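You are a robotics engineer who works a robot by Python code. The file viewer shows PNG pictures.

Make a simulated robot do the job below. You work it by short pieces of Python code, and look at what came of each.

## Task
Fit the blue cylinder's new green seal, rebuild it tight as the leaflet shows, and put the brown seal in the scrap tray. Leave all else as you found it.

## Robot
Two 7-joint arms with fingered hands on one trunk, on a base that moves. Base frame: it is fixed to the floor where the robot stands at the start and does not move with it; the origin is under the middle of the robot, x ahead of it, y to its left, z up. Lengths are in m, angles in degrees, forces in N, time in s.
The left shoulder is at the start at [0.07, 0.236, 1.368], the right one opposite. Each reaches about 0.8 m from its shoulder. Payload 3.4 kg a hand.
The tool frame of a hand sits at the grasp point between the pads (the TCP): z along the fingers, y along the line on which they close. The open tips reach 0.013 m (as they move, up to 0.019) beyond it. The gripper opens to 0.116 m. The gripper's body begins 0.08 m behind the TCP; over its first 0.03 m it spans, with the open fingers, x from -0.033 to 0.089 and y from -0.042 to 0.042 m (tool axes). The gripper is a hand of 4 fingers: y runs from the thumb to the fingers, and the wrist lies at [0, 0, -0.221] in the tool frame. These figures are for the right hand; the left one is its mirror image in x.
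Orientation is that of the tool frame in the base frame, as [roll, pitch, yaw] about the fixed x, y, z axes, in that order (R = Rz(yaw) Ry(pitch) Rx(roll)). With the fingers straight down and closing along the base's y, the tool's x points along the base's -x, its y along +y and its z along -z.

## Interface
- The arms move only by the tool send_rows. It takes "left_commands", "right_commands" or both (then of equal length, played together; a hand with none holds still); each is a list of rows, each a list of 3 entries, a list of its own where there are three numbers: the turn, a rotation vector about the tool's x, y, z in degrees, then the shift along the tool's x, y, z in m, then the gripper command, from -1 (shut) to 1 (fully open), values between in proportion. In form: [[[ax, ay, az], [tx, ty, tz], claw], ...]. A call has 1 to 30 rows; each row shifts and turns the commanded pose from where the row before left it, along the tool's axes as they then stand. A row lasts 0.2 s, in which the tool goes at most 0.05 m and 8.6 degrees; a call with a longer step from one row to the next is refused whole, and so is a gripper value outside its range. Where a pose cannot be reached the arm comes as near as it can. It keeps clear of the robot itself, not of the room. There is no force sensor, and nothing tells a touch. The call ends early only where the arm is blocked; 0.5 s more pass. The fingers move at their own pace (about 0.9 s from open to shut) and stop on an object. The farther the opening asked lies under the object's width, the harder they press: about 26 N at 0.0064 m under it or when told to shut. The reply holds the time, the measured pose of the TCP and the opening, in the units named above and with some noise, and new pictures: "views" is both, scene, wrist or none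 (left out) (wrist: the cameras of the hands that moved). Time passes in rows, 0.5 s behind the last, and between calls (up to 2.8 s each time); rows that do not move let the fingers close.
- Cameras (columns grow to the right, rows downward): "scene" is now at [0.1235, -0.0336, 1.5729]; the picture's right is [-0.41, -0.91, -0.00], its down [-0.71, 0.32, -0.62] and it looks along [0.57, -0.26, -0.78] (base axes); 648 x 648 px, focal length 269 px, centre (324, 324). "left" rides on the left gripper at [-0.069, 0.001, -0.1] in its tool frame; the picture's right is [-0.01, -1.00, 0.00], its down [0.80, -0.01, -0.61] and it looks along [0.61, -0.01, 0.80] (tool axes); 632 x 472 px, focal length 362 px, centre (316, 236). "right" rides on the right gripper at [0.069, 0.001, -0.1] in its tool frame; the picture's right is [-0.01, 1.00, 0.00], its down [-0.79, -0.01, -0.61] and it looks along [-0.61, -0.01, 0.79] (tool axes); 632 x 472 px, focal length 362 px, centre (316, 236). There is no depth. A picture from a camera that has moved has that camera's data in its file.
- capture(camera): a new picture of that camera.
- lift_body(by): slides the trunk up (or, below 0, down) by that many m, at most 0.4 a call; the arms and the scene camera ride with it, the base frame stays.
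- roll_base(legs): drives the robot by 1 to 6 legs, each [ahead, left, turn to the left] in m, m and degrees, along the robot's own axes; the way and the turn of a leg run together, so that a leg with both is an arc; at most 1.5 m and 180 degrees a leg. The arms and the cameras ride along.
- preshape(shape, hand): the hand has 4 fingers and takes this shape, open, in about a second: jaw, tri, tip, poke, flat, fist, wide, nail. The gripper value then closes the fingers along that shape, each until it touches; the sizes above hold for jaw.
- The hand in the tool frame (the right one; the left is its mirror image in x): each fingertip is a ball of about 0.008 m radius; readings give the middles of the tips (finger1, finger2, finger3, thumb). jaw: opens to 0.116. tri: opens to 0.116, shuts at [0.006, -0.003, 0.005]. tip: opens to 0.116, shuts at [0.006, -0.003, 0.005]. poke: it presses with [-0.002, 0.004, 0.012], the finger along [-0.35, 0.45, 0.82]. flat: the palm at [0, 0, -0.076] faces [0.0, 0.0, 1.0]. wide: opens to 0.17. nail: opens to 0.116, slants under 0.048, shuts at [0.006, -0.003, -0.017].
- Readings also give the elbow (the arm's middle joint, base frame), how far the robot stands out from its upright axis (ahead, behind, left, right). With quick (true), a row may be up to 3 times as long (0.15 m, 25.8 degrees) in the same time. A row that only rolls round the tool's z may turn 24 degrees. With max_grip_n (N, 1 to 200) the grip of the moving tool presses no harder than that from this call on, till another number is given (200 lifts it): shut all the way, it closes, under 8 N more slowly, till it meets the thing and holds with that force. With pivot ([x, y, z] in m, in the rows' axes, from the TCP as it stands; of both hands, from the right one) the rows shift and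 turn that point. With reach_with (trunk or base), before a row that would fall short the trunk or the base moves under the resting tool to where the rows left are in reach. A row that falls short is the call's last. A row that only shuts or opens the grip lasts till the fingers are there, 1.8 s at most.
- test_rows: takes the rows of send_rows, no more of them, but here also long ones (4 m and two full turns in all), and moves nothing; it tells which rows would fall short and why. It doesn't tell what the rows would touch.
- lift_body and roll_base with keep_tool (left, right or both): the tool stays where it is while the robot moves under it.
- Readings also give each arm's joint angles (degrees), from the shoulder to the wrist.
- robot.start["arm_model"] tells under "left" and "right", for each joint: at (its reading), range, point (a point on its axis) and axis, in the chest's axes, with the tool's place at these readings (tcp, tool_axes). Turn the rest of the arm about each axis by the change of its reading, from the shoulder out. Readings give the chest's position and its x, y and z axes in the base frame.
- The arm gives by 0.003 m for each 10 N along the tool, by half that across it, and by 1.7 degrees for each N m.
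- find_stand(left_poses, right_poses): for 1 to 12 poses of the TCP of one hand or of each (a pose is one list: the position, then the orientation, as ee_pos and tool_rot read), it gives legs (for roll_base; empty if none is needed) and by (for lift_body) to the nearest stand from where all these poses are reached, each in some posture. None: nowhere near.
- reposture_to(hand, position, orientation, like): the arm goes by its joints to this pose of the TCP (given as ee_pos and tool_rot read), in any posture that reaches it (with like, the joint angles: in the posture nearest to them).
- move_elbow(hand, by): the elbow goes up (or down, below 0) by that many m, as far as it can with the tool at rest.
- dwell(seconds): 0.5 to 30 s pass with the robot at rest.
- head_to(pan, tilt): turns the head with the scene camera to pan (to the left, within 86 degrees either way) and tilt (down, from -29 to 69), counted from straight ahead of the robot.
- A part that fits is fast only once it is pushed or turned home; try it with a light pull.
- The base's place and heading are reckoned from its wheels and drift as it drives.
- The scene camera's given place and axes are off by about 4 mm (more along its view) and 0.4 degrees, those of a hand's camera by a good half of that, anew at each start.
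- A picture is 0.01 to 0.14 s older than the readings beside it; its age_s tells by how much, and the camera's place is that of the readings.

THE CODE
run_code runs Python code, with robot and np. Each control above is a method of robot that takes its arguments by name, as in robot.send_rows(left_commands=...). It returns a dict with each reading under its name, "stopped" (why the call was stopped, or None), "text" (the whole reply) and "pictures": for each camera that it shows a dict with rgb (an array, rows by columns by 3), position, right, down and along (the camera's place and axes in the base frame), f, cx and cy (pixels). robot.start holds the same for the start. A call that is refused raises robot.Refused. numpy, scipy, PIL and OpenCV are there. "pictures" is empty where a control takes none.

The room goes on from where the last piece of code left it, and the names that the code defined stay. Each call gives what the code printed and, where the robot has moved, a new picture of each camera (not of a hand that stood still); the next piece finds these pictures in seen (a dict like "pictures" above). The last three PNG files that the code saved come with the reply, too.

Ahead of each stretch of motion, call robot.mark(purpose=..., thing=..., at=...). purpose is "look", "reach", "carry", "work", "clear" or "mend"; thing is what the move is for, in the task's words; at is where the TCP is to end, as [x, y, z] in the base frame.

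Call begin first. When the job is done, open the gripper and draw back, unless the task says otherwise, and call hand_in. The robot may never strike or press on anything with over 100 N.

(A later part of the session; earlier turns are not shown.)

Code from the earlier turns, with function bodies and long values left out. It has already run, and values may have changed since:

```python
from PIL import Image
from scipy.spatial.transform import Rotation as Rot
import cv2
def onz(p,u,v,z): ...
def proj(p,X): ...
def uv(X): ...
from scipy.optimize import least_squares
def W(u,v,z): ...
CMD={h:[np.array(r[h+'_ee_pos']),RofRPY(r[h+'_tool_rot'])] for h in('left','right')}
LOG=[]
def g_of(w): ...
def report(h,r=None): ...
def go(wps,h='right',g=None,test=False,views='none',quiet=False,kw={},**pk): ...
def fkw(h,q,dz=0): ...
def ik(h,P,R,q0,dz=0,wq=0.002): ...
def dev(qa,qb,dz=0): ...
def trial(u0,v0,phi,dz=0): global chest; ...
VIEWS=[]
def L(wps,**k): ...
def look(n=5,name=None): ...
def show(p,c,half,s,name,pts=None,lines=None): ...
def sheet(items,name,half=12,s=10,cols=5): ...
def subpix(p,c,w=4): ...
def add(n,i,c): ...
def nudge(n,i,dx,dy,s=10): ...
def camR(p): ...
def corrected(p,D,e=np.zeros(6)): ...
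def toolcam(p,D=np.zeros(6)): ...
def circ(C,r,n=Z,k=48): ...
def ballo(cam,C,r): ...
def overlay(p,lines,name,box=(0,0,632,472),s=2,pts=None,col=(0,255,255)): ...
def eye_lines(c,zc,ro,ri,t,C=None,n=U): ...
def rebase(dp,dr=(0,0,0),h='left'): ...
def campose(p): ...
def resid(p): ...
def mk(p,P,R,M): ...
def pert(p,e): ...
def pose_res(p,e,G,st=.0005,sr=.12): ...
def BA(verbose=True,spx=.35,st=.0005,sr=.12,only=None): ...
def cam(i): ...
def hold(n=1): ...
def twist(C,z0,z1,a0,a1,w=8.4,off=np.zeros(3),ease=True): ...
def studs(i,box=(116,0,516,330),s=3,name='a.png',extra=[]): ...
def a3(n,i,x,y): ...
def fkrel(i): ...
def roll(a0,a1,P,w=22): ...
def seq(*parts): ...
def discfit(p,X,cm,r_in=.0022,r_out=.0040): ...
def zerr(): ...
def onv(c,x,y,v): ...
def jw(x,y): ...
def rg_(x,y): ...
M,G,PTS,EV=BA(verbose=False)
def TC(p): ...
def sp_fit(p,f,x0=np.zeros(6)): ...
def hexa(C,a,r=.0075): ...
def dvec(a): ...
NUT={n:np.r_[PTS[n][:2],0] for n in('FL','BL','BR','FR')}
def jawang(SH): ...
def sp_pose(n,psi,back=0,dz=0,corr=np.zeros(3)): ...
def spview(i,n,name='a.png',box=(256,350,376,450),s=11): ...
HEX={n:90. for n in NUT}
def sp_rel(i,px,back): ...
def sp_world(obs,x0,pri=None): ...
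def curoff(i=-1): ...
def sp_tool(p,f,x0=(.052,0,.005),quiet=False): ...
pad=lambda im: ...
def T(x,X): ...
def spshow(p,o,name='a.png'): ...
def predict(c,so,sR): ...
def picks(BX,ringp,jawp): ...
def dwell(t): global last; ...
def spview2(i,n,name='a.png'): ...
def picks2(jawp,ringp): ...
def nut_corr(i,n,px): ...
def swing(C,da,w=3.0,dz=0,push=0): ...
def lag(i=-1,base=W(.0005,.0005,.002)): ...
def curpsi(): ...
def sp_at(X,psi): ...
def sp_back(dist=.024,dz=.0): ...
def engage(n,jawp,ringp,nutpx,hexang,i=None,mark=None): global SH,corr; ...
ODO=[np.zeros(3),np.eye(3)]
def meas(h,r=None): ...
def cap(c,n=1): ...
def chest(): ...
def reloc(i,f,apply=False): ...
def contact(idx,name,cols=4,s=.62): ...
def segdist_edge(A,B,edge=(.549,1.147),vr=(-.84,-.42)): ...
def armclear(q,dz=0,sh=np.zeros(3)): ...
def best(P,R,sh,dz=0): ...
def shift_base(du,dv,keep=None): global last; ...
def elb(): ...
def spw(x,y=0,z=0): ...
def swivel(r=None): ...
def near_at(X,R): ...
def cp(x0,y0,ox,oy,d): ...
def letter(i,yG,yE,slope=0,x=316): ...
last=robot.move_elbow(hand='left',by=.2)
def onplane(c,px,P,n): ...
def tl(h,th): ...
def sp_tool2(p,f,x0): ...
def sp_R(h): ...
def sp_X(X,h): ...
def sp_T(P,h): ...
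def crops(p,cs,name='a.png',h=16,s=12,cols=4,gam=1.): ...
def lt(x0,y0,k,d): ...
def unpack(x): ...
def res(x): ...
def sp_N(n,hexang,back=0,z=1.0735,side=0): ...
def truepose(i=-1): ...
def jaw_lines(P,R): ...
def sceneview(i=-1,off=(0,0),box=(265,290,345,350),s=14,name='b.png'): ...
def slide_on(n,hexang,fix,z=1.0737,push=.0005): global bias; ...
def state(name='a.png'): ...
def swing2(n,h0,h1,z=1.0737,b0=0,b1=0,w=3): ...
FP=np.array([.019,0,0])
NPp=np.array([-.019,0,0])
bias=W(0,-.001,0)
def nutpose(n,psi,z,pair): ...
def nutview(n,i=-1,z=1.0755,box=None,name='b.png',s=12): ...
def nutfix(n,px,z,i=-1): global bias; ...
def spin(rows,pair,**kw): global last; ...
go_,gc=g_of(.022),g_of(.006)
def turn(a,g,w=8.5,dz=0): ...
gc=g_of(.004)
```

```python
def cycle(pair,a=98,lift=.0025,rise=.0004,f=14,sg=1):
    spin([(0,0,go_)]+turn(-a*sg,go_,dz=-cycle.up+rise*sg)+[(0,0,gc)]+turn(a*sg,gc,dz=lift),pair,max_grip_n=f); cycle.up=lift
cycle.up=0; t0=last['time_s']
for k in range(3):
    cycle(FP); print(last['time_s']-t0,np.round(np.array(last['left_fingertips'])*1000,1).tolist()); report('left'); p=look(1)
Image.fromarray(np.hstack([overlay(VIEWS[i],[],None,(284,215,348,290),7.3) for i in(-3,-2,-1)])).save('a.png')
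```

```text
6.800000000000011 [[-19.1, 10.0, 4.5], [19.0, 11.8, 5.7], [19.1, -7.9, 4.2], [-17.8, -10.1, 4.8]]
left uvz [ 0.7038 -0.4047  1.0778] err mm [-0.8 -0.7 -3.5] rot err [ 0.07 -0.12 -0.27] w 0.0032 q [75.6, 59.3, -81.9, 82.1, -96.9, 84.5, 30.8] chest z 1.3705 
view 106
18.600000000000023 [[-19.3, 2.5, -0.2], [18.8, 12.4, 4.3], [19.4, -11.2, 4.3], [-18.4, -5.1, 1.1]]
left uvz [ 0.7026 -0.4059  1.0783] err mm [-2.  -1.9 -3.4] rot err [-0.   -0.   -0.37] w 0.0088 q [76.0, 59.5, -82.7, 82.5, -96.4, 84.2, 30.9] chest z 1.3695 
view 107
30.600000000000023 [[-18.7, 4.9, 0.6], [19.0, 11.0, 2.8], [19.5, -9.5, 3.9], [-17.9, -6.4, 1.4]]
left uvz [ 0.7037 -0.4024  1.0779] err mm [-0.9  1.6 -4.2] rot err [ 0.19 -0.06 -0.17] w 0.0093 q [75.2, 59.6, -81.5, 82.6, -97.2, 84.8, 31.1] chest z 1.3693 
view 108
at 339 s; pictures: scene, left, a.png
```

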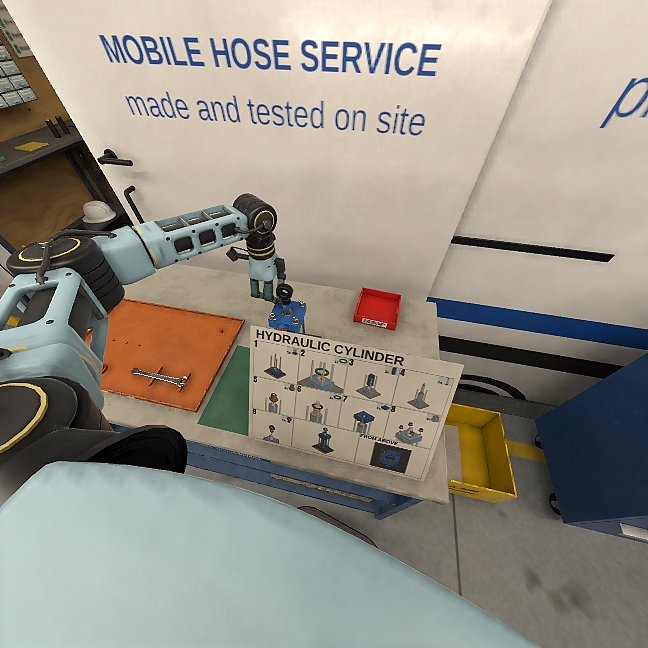

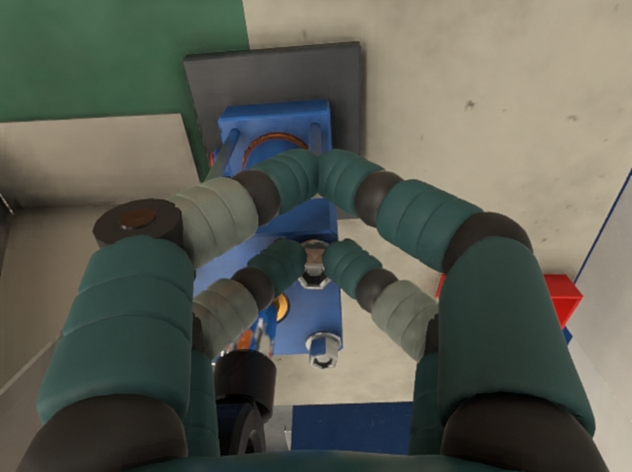

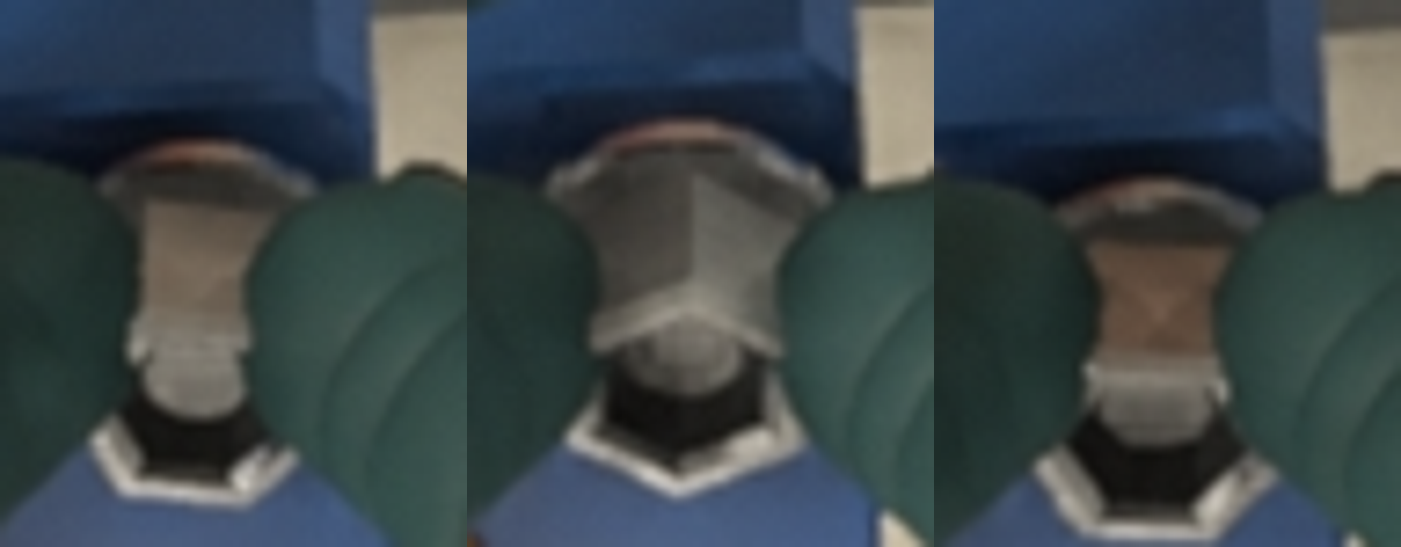

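```python
for c_,r_ in LOG[-22:]:
    P,R=meas('left',r_); ch=ODO[1]@np.array(r_['chest position'])+ODO[0]
    print(r_['time_s'],(uv(P-c_['left'][0])*1000).round(1),uv(ch).round(4),r_['robot x, y, heading'],np.round(np.array(r_['chest axes'])[2,:2]*1000,1),r_['left_joint angles'])
for k in range(4):
    r_=robot.capture(camera='left'); q=r_['pictures']['left']; print(r_.get('time_s'),uv(ODO[1]@campose(q)[0]+ODO[0]),q.get('age_s'))
```

```text
256.6 [-0.1 -2.4 -0.6] [ 0.1183 -0.6534  1.3703] [-0.0303, -0.6626, -24.9] [ 3.  -1.5] [70.6, 36.1, -74.8, 66.2, -99.9, 67.4, -106.0]
260.8 [-1.8 -2.   1. ] [ 0.1176 -0.6496  1.37  ] [-0.0303, -0.6626, -24.9] [ 2.5 -0.6] [78.4, 76.6, -67.6, 128.1, -103.2, 90.9, -26.6]
266.5 [ 1.4 -1.9 -0.4] [ 0.117  -0.6492  1.372 ] [-0.0303, -0.6626, -24.9] [2.3 0.3] [57.1, 90.2, -109.9, 82.6, -110.5, 41.9, 24.7]
268.4 [ 0.7 -1.3 -1.1] [ 0.1167 -0.6493  1.372 ] [-0.0303, -0.6626, -24.9] [2.1 0.2] [53.9, 87.5, -110.0, 63.8, -58.1, 40.8, -26.1]
269.2 [ 1.3 -2.2 -1.5] [ 0.1147 -0.6513  1.3723] [-0.0303, -0.6626, -24.9] [1.8 0.2] [56.4, 93.3, -106.7, 70.0, -65.2, 44.4, -21.9]
272.4 [-1.5 -3.6  1. ] [ 0.1168 -0.6521  1.3671] [-0.0303, -0.6626, -24.9] [ 2.9 -0.5] [81.5, 55.0, -85.3, 78.4, -94.4, 86.7, -44.4]
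273.7 [ 1.1 -4.9 -1.6] [ 0.1168 -0.6526  1.3671] [-0.0303, -0.6626, -24.9] [ 2.9 -0.8] [79.2, 54.1, -85.8, 76.2, -95.0, 84.0, -43.7]
274.8 [ 1.1 -4.8 -2. ] [ 0.1169 -0.6523  1.3671] [-0.0303, -0.6626, -24.9] [ 3.  -0.7] [79.2, 54.1, -85.8, 76.2, -95.1, 84.0, -43.7]
277.1 [-0.2 -2.8  0.4] [ 0.1167 -0.6525  1.3671] [-0.0303, -0.6626, -24.9] [ 2.8 -0.8] [76.7, 59.0, -83.0, 81.7, -96.2, 84.2, 24.6]
281.7 [ 0.1 -1.3  1.3] [ 0.1181 -0.6506  1.371 ] [-0.0303, -0.6626, -24.9] [ 2.9 -0.9] [77.8, 53.5, -84.0, 75.9, -96.0, 84.6, -63.4]
283.2 [-0.1 -1.4  1.4] [ 0.1196 -0.653   1.371 ] [-0.0303, -0.6626, -24.9] [ 3.  -1.5] [77.8, 53.5, -84.0, 76.0, -96.0, 84.5, -63.2]
286.1 [-1.  -3.4 -0.2] [ 0.1182 -0.652   1.3722] [-0.0303, -0.6626, -24.9] [ 2.7 -1. ] [75.7, 59.1, -82.3, 81.8, -96.5, 84.2, 26.7]
289.2 [ 0.6 -2.5 -0.1] [ 0.1184 -0.6518  1.3723] [-0.0303, -0.6626, -24.9] [ 2.9 -1. ] [76.4, 54.6, -82.5, 76.5, -96.8, 84.5, -38.1]
290.7 [-0.7 -3.5 -0. ] [ 0.1183 -0.652   1.3722] [-0.0303, -0.6626, -24.9] [ 2.8 -1.1] [76.3, 54.6, -82.5, 76.4, -96.8, 84.4, -38.0]
292.4 [-2.  -2.5 -0.9] [ 0.1176 -0.6529  1.3693] [-0.0303, -0.6626, -24.9] [ 2.4 -1.2] [76.5, 57.5, -83.2, 79.3, -96.1, 84.0, 3.8]
297.1 [-0.1 -2.   0.9] [ 0.1172 -0.6515  1.3683] [-0.0304, -0.6626, -24.9] [ 3.  -0.9] [78.5, 53.6, -85.1, 76.5, -95.6, 84.0, -67.1]
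302.3 [-0.3 -2.3  0.5] [ 0.1175 -0.6515  1.3683] [-0.0303, -0.6626, -24.9] [ 3.1 -1. ] [78.4, 53.7, -85.1, 76.7, -95.6, 83.9, -66.9]
306.2 [-0.4 -4.9 -0.5] [ 0.1155 -0.6533  1.371 ] [-0.0304, -0.6627, -24.9] [ 1.2 -1.5] [75.9, 58.8, -82.8, 81.4, -96.3, 84.2, 30.3]
308.5 [ 0.5 -0.4 -0.4] [ 0.1171 -0.6513  1.3701] [-0.0303, -0.6626, -24.9] [ 2.6 -0.8] [76.0, 59.1, -82.7, 81.5, -96.2, 84.1, 30.4]
315.3 [-0.8 -0.7 -3.5] [ 0.1178 -0.6503  1.3705] [-0.0303, -0.6626, -24.9] [2.4 0.2] [75.6, 59.3, -81.9, 82.1, -96.9, 84.5, 30.8]
327.1 [-2.  -1.9 -3.4] [ 0.1174 -0.6511  1.3695] [-0.0304, -0.6626, -24.9] [ 2.6 -0.9] [76.0, 59.5, -82.7, 82.5, -96.4, 84.2, 30.9]
339.1 [-0.9  1.6 -4.2] [ 0.1177 -0.6496  1.3693] [-0.0304, -0.6626, -24.9] [3.2 1. ] [75.2, 59.6, -81.5, 82.6, -97.2, 84.8, 31.1]
None [ 0.7018 -0.4023  1.0772] 0.036
None [ 0.7018 -0.4023  1.0772] 0.036
None [ 0.7018 -0.4023  1.0772] 0.036
None [ 0.7018 -0.4023  1.0772] 0.036
at 339 s; pictures: none, as the robot has not moved
```

```python
spin([(0,0,go_)]+turn(-92,go_,dz=-.0015)+[(0,0,go_)],FP); cycle.up=0; report('left'); p=look(4); print(curpsi()); bk=nutview('BL',z=1.0785)
```

```text
left uvz [ 0.729  -0.4287  1.0794] err mm [ 6.8 -3.8 -1.2] rot err [-0.51 -0.57  0.43] w 0.0225 q [77.5, 54.1, -83.4, 76.8, -96.6, 83.7, -60.5] chest z 1.3714 
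view 109
-6.0
box (269, 231, 359, 311) pred [314.3 281.2]
at 343 s; pictures: scene, right, left, b.png
```

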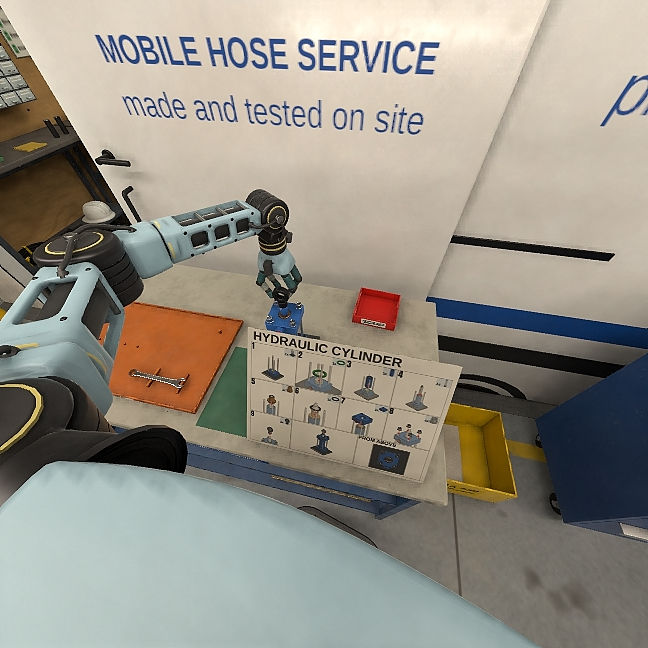

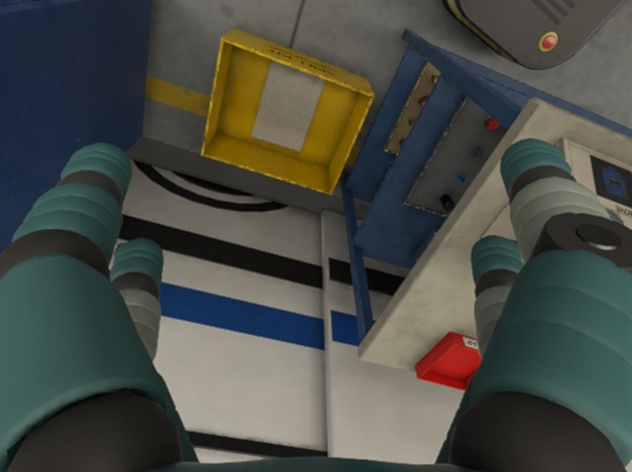

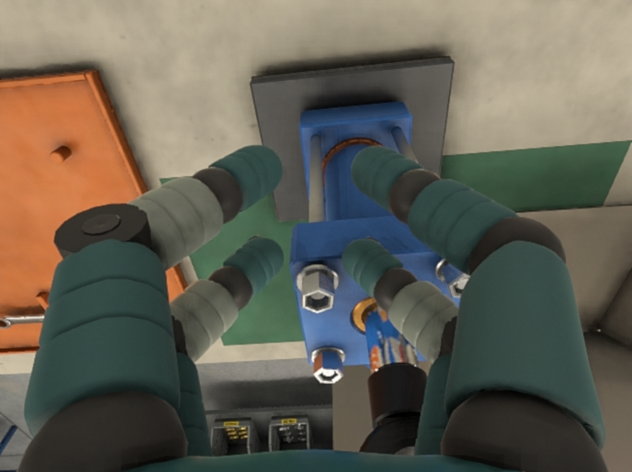

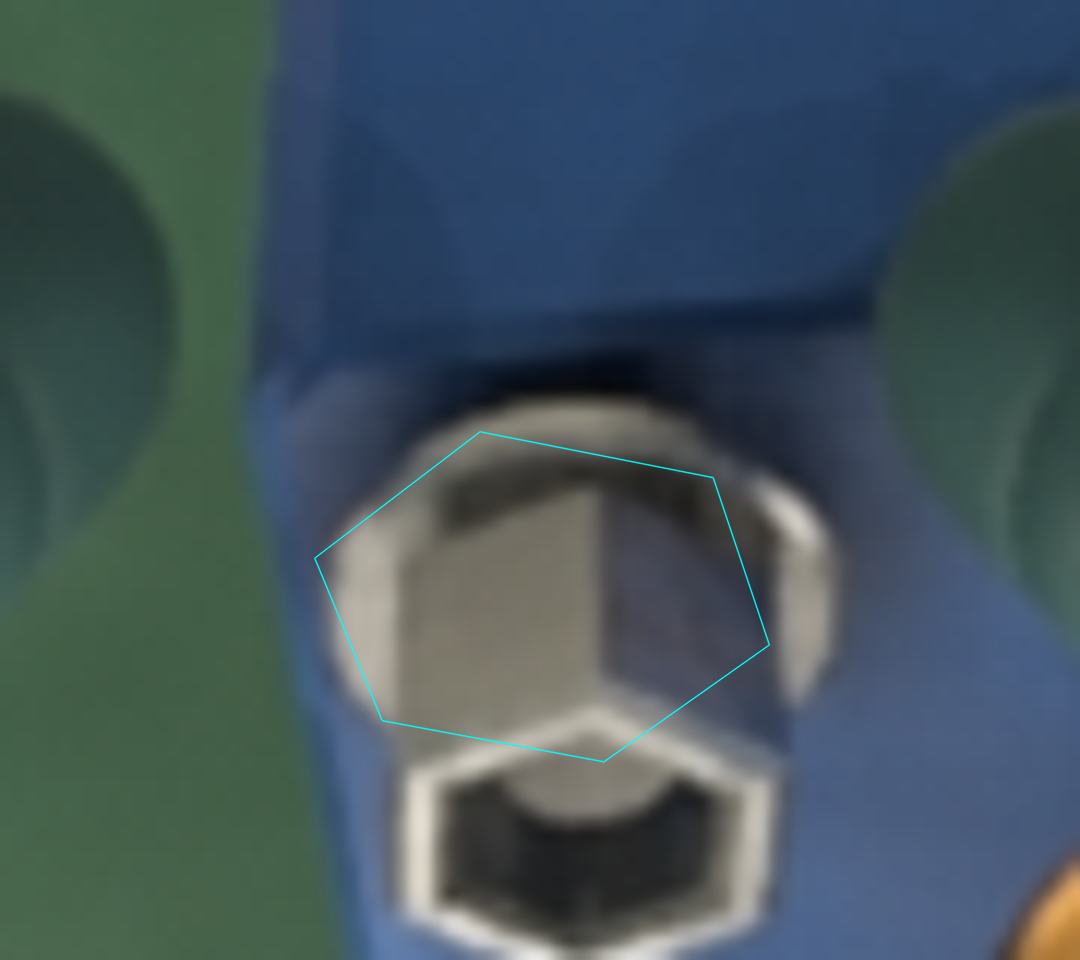

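```python
def body(r_=None):
    r_=r_ or last; P,R=meas('left',r_); ch=ODO[1]@np.array(r_['chest position'])+ODO[0]
    print(r_['time_s'],'err',(uv(P-CMD['left'][0])*1000).round(1),'chest',uv(ch).round(4),r_['robot x, y, heading'],'tilt',np.round(np.array(r_['chest axes'])[2,:2]*1000,1))
body()
for k in range(4): dwell(.5); body()
p=look(4); bk=nutview('BL',z=1.0785)
```

```text
342.8 err [ 6.8 -3.8 -1.2] chest [ 0.1238 -0.652   1.3714] [-0.0302, -0.6627, -25.0] tilt [ 7.  -3.1]
343.3 err [ 8.5 -2.   0.4] chest [ 0.1254 -0.6541  1.3717] [-0.0303, -0.6627, -24.9] tilt [ 7.8 -3. ]
343.8 err [ 8.7 -2.   0.5] chest [ 0.1254 -0.654   1.3717] [-0.0303, -0.6626, -24.9] tilt [ 7.8 -3. ]
344.3 err [ 8.5 -1.9  0.5] chest [ 0.1253 -0.654   1.3717] [-0.0303, -0.6626, -24.9] tilt [ 7.7 -2.9]
344.8 err [ 8.8 -1.8  0.9] chest [ 0.1253 -0.6539  1.3718] [-0.0303, -0.6626, -24.9] tilt [ 7.7 -2.9]
view 110
box (271, 233, 361, 313) pred [316.2 283.7]
at 345 s; pictures: scene, b.png
```

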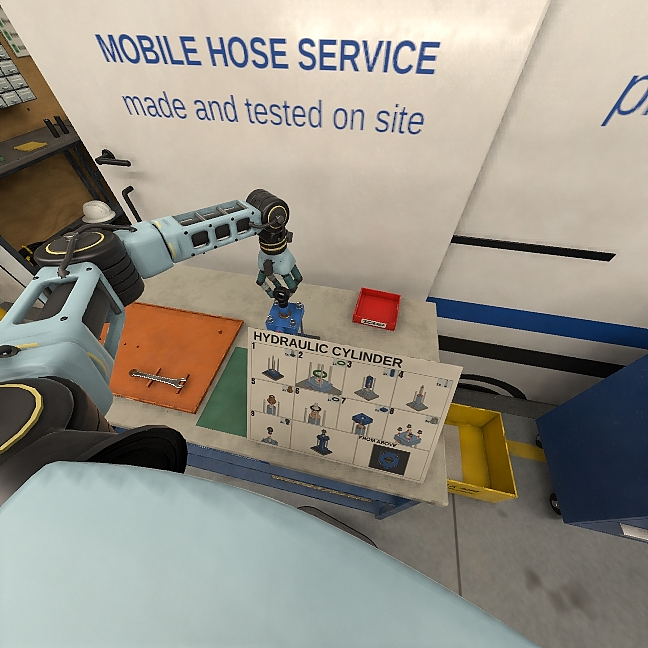

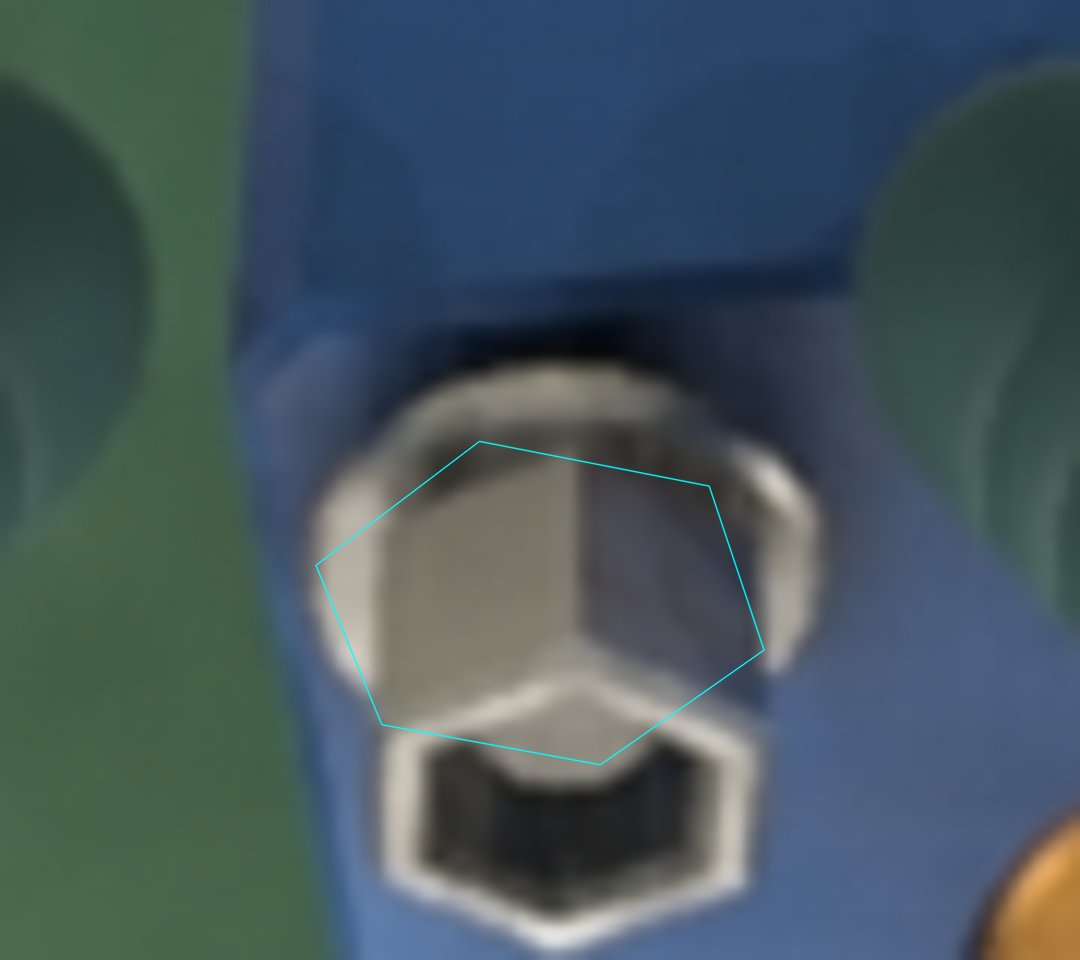

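```python
s1=cap('scene',8); s0=VIEWS[88]['scene']
print(uv(s0['position']),uv(s1['position']),s0['along'],s1['along'])
g0=cv2.cvtColor(s0['rgb'],cv2.COLOR_RGB2GRAY); g1=cv2.cvtColor(s1['rgb'],cv2.COLOR_RGB2GRAY)
pts=np.float32([[250,326],[461,365],[432,477],[360,290],[396,330],[244,320],[198,411],[420,50],[130,60],[540,440],[486,496],[447,502],[107,157]])
q,st,er=cv2.calcOpticalFlowPyrLK(g0,g1,pts[:,None],None,winSize=(15,15),maxLevel=2)
for a,b in zip(pts,q[:,0]): print(a,(b-a).round(2))
p=VIEWS[110]; Image.fromarray(p['rgb']).resize((1264,944),Image.LANCZOS).save('a.png'); print(last['text'])
```

```text
[ 0.2437 -0.6466  1.576 ] [ 0.2512 -0.647   1.5774] [ 0.6412  0.     -0.7674] [ 0.6375  0.001  -0.7704]
[250. 326.] [-1.1   1.85]
[461. 365.] [0.06 2.63]
[432. 477.] [0.19 1.97]
[360. 290.] [-2.12 -0.06]
[396. 330.] [0.04 0.49]
[244. 320.] [-0.61  0.73]
[198. 411.] [-0.91  1.72]
[420.  50.] [ 0.2  -1.52]
[130.  60.] [-2.46 -1.1 ]
[540. 440.] [ 0.2  -0.24]
[486. 496.] [2.63 0.94]
[447. 502.] [0.07 3.14]
[107. 157.] [-1.81 -0.29]
time_s: 344.8
left_ee_pos: [0.6191, -0.5751, 1.0815]
left_tool_rot: [-179.7, 0.7, 162.0]
left_grip_width: 0.0217
left_shape: jaw
left_fingertips: [[-0.019, 0.0182, 0.0043], [0.0184, 0.02, 0.0045], [0.019, -0.0179, 0.0044], [-0.0188, -0.0185, 0.0055]]
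left_joint angles: [77.6, 53.9, -83.4, 76.5, -96.6, 83.8, -60.6]
left_elbow: [0.3815, -0.3685, 1.3358]
right_ee_pos: [0.1171, -1.2687, 1.2758]
right_tool_rot: [179.6, -0.4, -172.4]
right_grip_width: 0.1163
right_shape: jaw
right_fingertips: [[0.0185, 0.0661, 0.0047], [-0.0195, 0.065, 0.0043], [-0.0192, -0.0663, 0.0053], [0.0196, -0.0657, 0.0044]]
right_joint angles: [118.4, -15.2, 96.2, 98.6, 62.7, 87.8, -23.9]
right_elbow: [0.1669, -0.9674, 1.4961]
trunk travel left (down, up): [-0.877, 0.063]
robot x, y, heading: [-0.0303, -0.6626, -24.9]
stands out: [0.648, 0.263, 0.505, 0.565]
chest position: [-0.0213, -0.6666, 1.3718]
chest axes: [[0.9068, -0.4214, -0.0082], [0.4214, 0.9069, -0.0006], [0.0077, -0.0029, 1.0]]
head pan, tilt: [25.0, 49.9]
at 345 s; pictures: a.png
```

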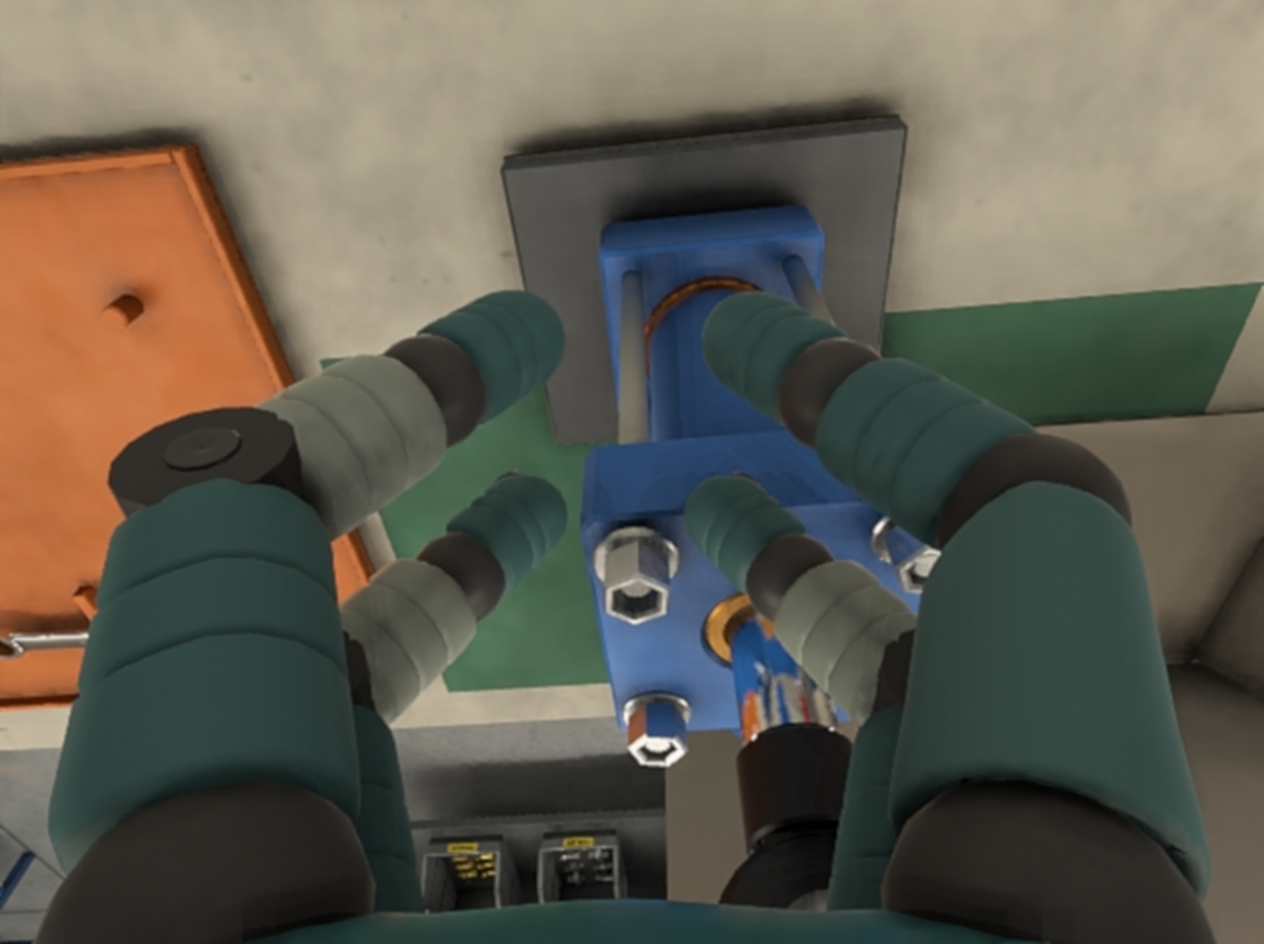

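```python
r=cap('right',6); overlay(r,[],'a.png',(380,0,632,170),5.5); overlay(s1,[],'b.png',(170,400,470,580),5)
print(uv(r['position']))
for q in [(545,68),(520,66),(405,32),(600,40)]: print(q,[uv(onz(r,*q,z)).round(3).tolist() for z in(0,.15,.3)])
```

```text
[ 0.3254 -1.2351  1.3759]
(545, 68) [[0.33, -0.366, 0.0], [0.329, -0.461, 0.15], [0.329, -0.555, 0.3]]
(520, 66) [[0.354, -0.454, 0.0], [0.351, -0.539, 0.15], [0.348, -0.624, 0.3]]
(405, 32) [[0.396, -0.886, 0.0], [0.388, -0.924, 0.15], [0.381, -0.962, 0.3]]
(600, 40) [[0.195, -0.251, 0.0], [0.21, -0.358, 0.15], [0.224, -0.465, 0.3]]
at 345 s; pictures: a.png, b.png
```

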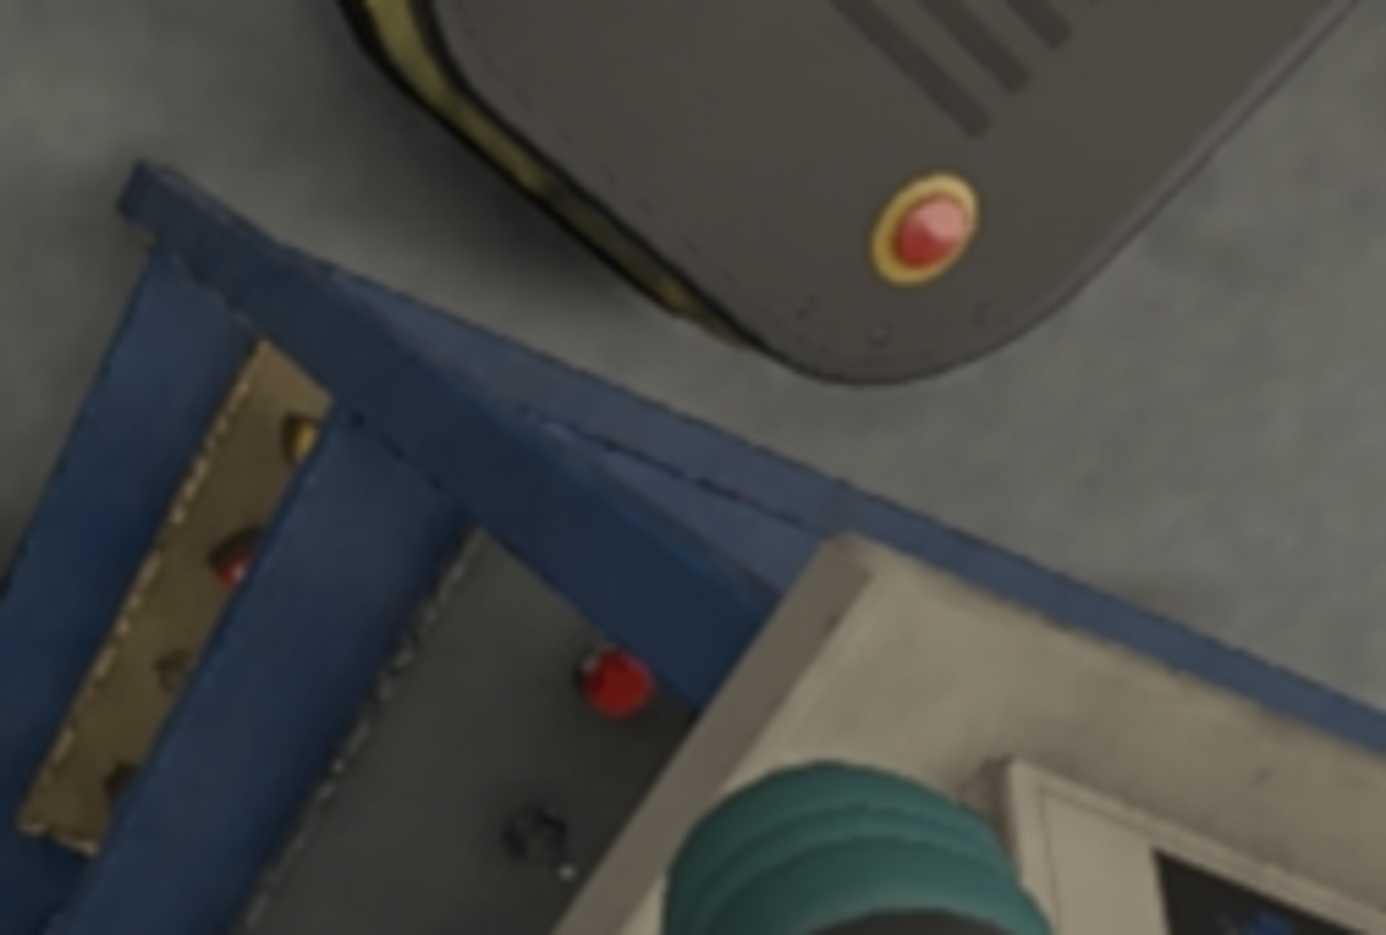

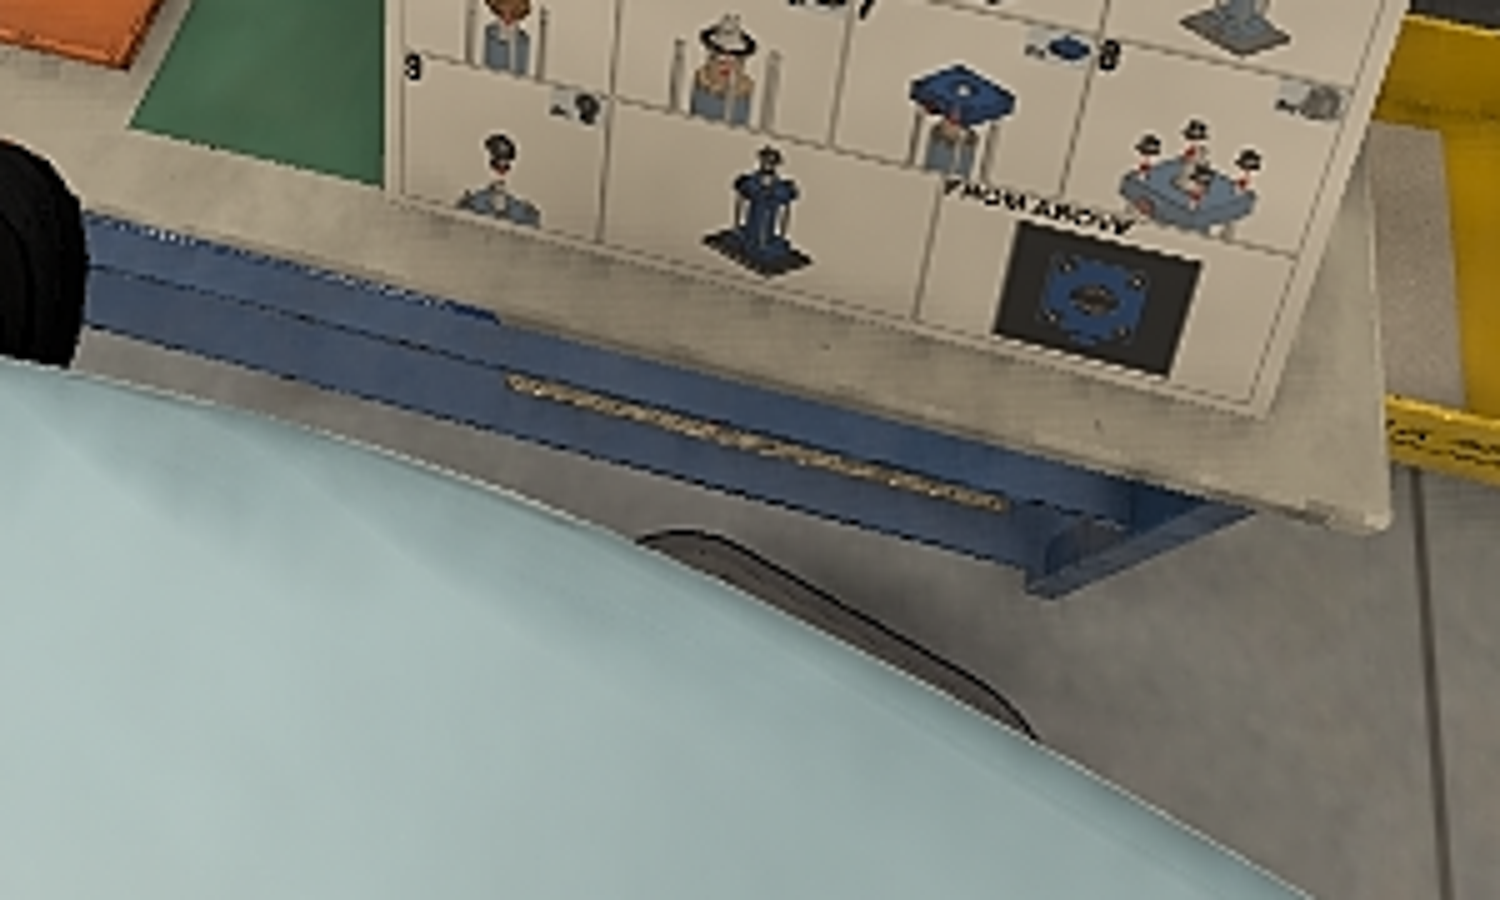

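```python
p=VIEWS[110]; bk=crops(p,[(328,370),(318,300),(161,180),(622,142),(96,72),(58,154),(222,345),(460,285)])
```

```text
at 345 s; pictures: a.png
```

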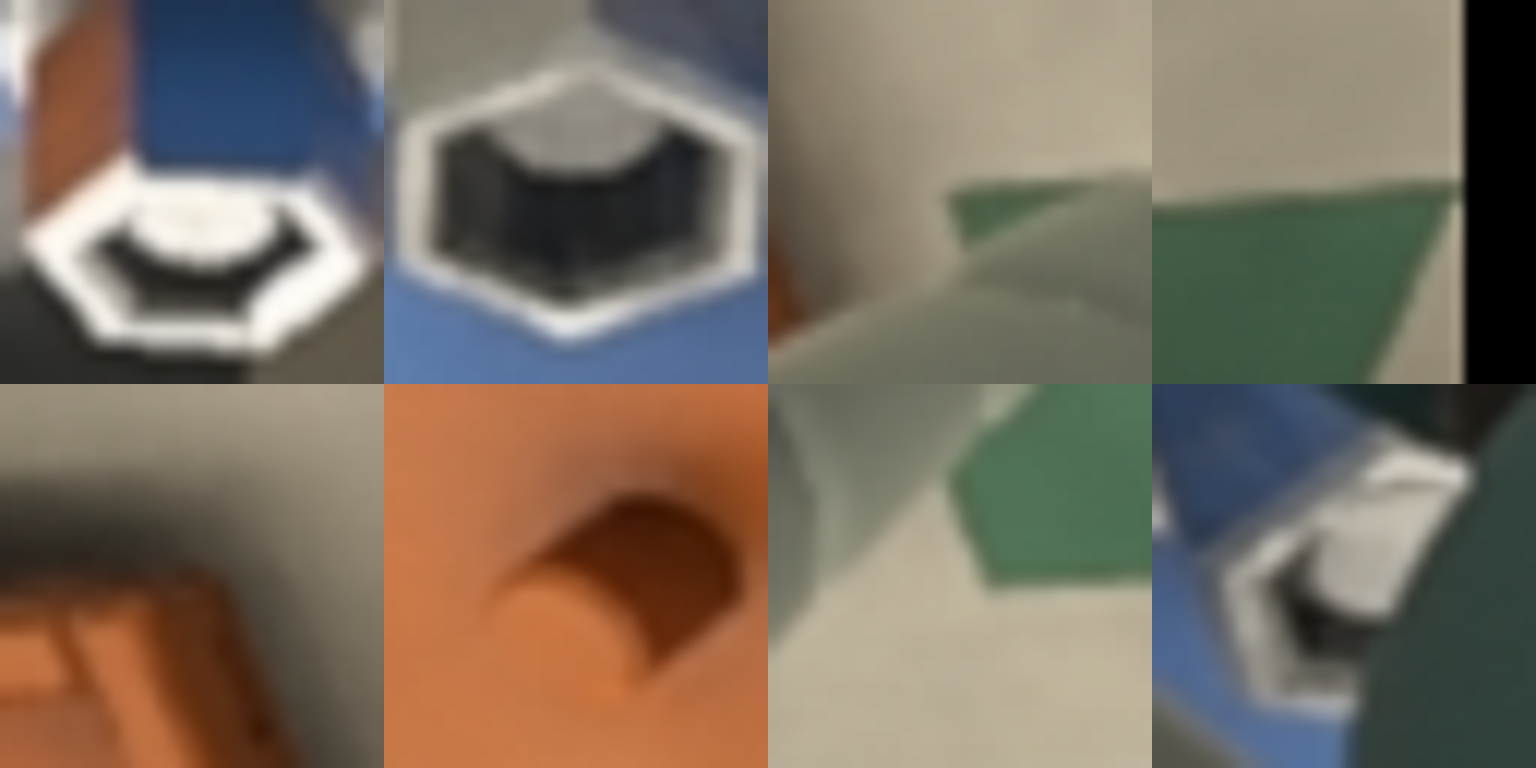

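```python
f110=dict(FL=bk(0,203,222),BL=bk(1,577,113)+(.7,),BR=bk(7,1388,555)+(.8,),matBL=bk(2,946,190)+(.7,),matBR=bk(3,1462,183)+(1,),matFL=bk(6,985,590)+(.7,),peg=bk(5,562,632)+(1,),trayBR=bk(4,155,592)+(1,))
def reloc6(i,f,apply=False,sz=.003,sr=.4):
    p=VIEWS[i]; Pm,Rm=truepose(i)
    def pose(x): return Pm+x[:3],Rot.from_rotvec(x[3:]).as_matrix()@Rm
    def res(x):
        c=mk(p,*pose(x),M)
        return np.concatenate([(proj(c,PTS[n])-q[:2])/(q[2] if len(q)>2 else .4) for n,q in f.items()]+[[x[2]/sz,x[3]/np.radians(sr),x[4]/np.radians(sr)],x[:2]/.02,[x[5]/np.radians(.5)]])
    s=least_squares(res,np.zeros(6),x_scale=1e-3); P,R=pose(s.x)
    print('shift mm',(uv(s.x[:3])*1000).round(1),'rot',np.degrees(s.x[3:]).round(2),'res',s.fun.round(1)); print('true',uv(P),'cmd',uv(p['cmd'][0]),'rot vs cmd',np.degrees(Rot.from_matrix(R@p['cmd'][1].T).as_rotvec()).round(2))
    if apply:
        Q=Rot.from_rotvec(s.x[3:]).as_matrix(); t=Pm+s.x[:3]-Q@Pm
        ODO[0]=Q@ODO[0]+t; ODO[1]=Q@ODO[1]
        p['meas']=(Q@p['meas'][0]+t,Q@p['meas'][1]); p['position']=Q@p['position']+t
        for k in('right','down','along'): p[k]=Q@p[k]
        CMD['left']=[P.copy(),R.copy()]; p['cmd']=(P.copy(),R.copy()); CMD['right']=list(meas('right'))
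    return P,R
_=reloc6(110,f110)
```

```text
shift mm [ 5.5  1.  -3.6] rot [0.49 1.35 0.39] res [-1.6  0.3 -0.  -2.6  3.4 -0.8 -0.6  1.4  0.7  4.   0.4 -4.8  0.5  1.5
 -2.6  4.6 -1.2  1.2  3.4  0.3 -0.   0.8]
true [ 0.7364 -0.4276  1.0762] cmd [ 0.7222 -0.4249  1.0806] rot vs cmd [-0.02  0.77  0.76]
at 345 s; pictures: none, as the robot has not moved
```

```python
fb={k:v for k,v in f110.items() if k not in NUT}
P,R=reloc6(110,fb,sz=.0015,sr=.15); c=mk(VIEWS[110],P,R,M)
for n in('FL','BL','BR'): X=onz(c,*f110[n][:2],1.0746); print(n,uv(X),(uv(X-PTS[n])*1000).round(1))
print('plate corners',[uv(onz(c,*q,.893)).round(4) for q in[(251.5,84),(453,63)]])
VIEWS[92]['load']=20; c2=cam(92); print('before',[uv(onz(c2,*q,.893)).round(4) for q in[(263,35),(448,72.5)]])
Image.fromarray(np.hstack([overlay(s0,[],None,(240,270,330,350),8),overlay(s1,[],None,(240,270,330,350),8)])).save('a.png')
```

```text
shift mm [-1.2  2.3 -0.3] rot [-0.11 -0.04  0.26] res [-0.1 -0.7  0.4  0.3  0.1 -0.2  0.9 -0.8 -1.   1.4 -0.2 -0.7 -0.2 -0.
  0.1  0.5]
true [ 0.7298 -0.4262  1.0795] cmd [ 0.7222 -0.4249  1.0806] rot vs cmd [-0.63 -0.61  0.62]
FL [ 0.6353 -0.4252  1.0746] [-8.3  1.3 -0.2]
BL [ 0.6917 -0.4244  1.0746] [-9.7  1.6  0.3]
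BR [ 0.6921 -0.483   1.0746] [-9.1  1.4  0.5]
plate corners [array([ 0.7322, -0.3795,  0.893 ]), array([ 0.7338, -0.5284,  0.893 ])]
before [array([ 0.7368, -0.3823,  0.893 ]), array([ 0.7367, -0.5289,  0.893 ])]
at 345 s; pictures: a.png
```

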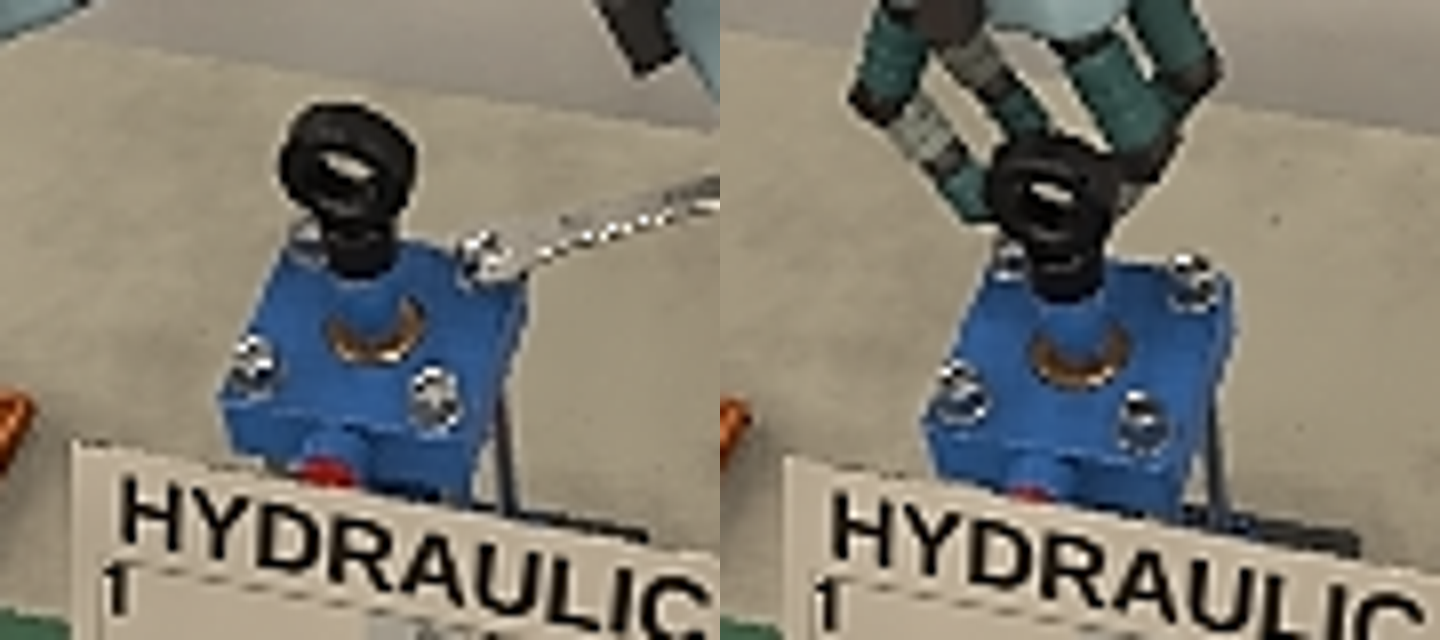

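```python
import inspect, time
names=[k for k,v in globals().items() if callable(v) and not k.startswith('_') and getattr(v,'__module__',None) in (None,'__main__','builtins') or (callable(v) and hasattr(v,'__code__') and v.__code__.co_filename.startswith('<'))]
print(FP,NPp,go_,gc,bias,G,HEX, len(VIEWS))
print({k:uv(v).round(4) for k,v in PTS.items()})
```

```text
[0.019 0.    0.   ] [-0.019  0.     0.   ] -0.6206896551724138 -0.9310344827586207 [-0.0025 -0.0026  0.0006] [-0.     -0.      0.0004 -0.0011  0.0003 -0.0016] {'FL': 140, 'BL': 130, 'BR': 127, 'FR': 130} 111
{'FL': array([ 0.6436, -0.4265,  1.0748]), 'BL': array([ 0.7014, -0.426 ,  1.0743]), 'BR': array([ 0.7012, -0.4844,  1.0741]), 'FR': array([ 0.6436, -0.4843,  1.0756]), 'matFL': array([ 0.404 , -0.277 ,  0.8785]), 'matBL': array([ 0.6543, -0.2772,  0.8802]), 'matBR': array([ 0.6543, -0.6958,  0.8811]), 'leafTL': array([ 0.5486, -0.4229,  1.1465]), 'trayBR': array([ 0.7491, -0.2643,  0.8945]), 'trayFR': array([ 0.4297, -0.2632,  0.8924]), 'peg': array([ 0.69  , -0.2097,  0.8988]), 'pegb': array([ 0.6903, -0.2089,  0.8859]), 'nFL': array([ 0.6436, -0.4265,  1.0755]), 'nBL': array([ 0.7014, -0.426 ,  1.0755]), 'nBR': array([ 0.7012, -0.4844,  1.0755]), 'nFR': array([ 0.6436, -0.4843,  1.0755]), 'boss': array([0.4875, 0.0691, 0.8986])}
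at 345 s; pictures: none, as the robot has not moved
```

```python
p=look(5,'a.png'); report('left'); body(); print(last['left_fingertips'])
sc=cap('scene',5); 
Image.fromarray(sc['rgb']).resize((1296,1296),Image.LANCZOS).save('b.png')
```

```text
view 111
left uvz [ 0.731  -0.4267  1.0815] err mm [ 8.8 -1.8  0.9] rot err [-0.51 -0.57  0.43] w 0.0217 q [77.6, 53.9, -83.4, 76.5, -96.6, 83.8, -60.6] chest z 1.3718 
344.8 err [ 8.8 -1.8  0.9] chest [ 0.1253 -0.6539  1.3718] [-0.0303, -0.6626, -24.9] tilt [ 7.7 -2.9]
[[-0.019, 0.0182, 0.0043], [0.0184, 0.02, 0.0045], [0.019, -0.0179, 0.0044], [-0.0188, -0.0185, 0.0055]]
at 345 s; pictures: a.png, b.png
```

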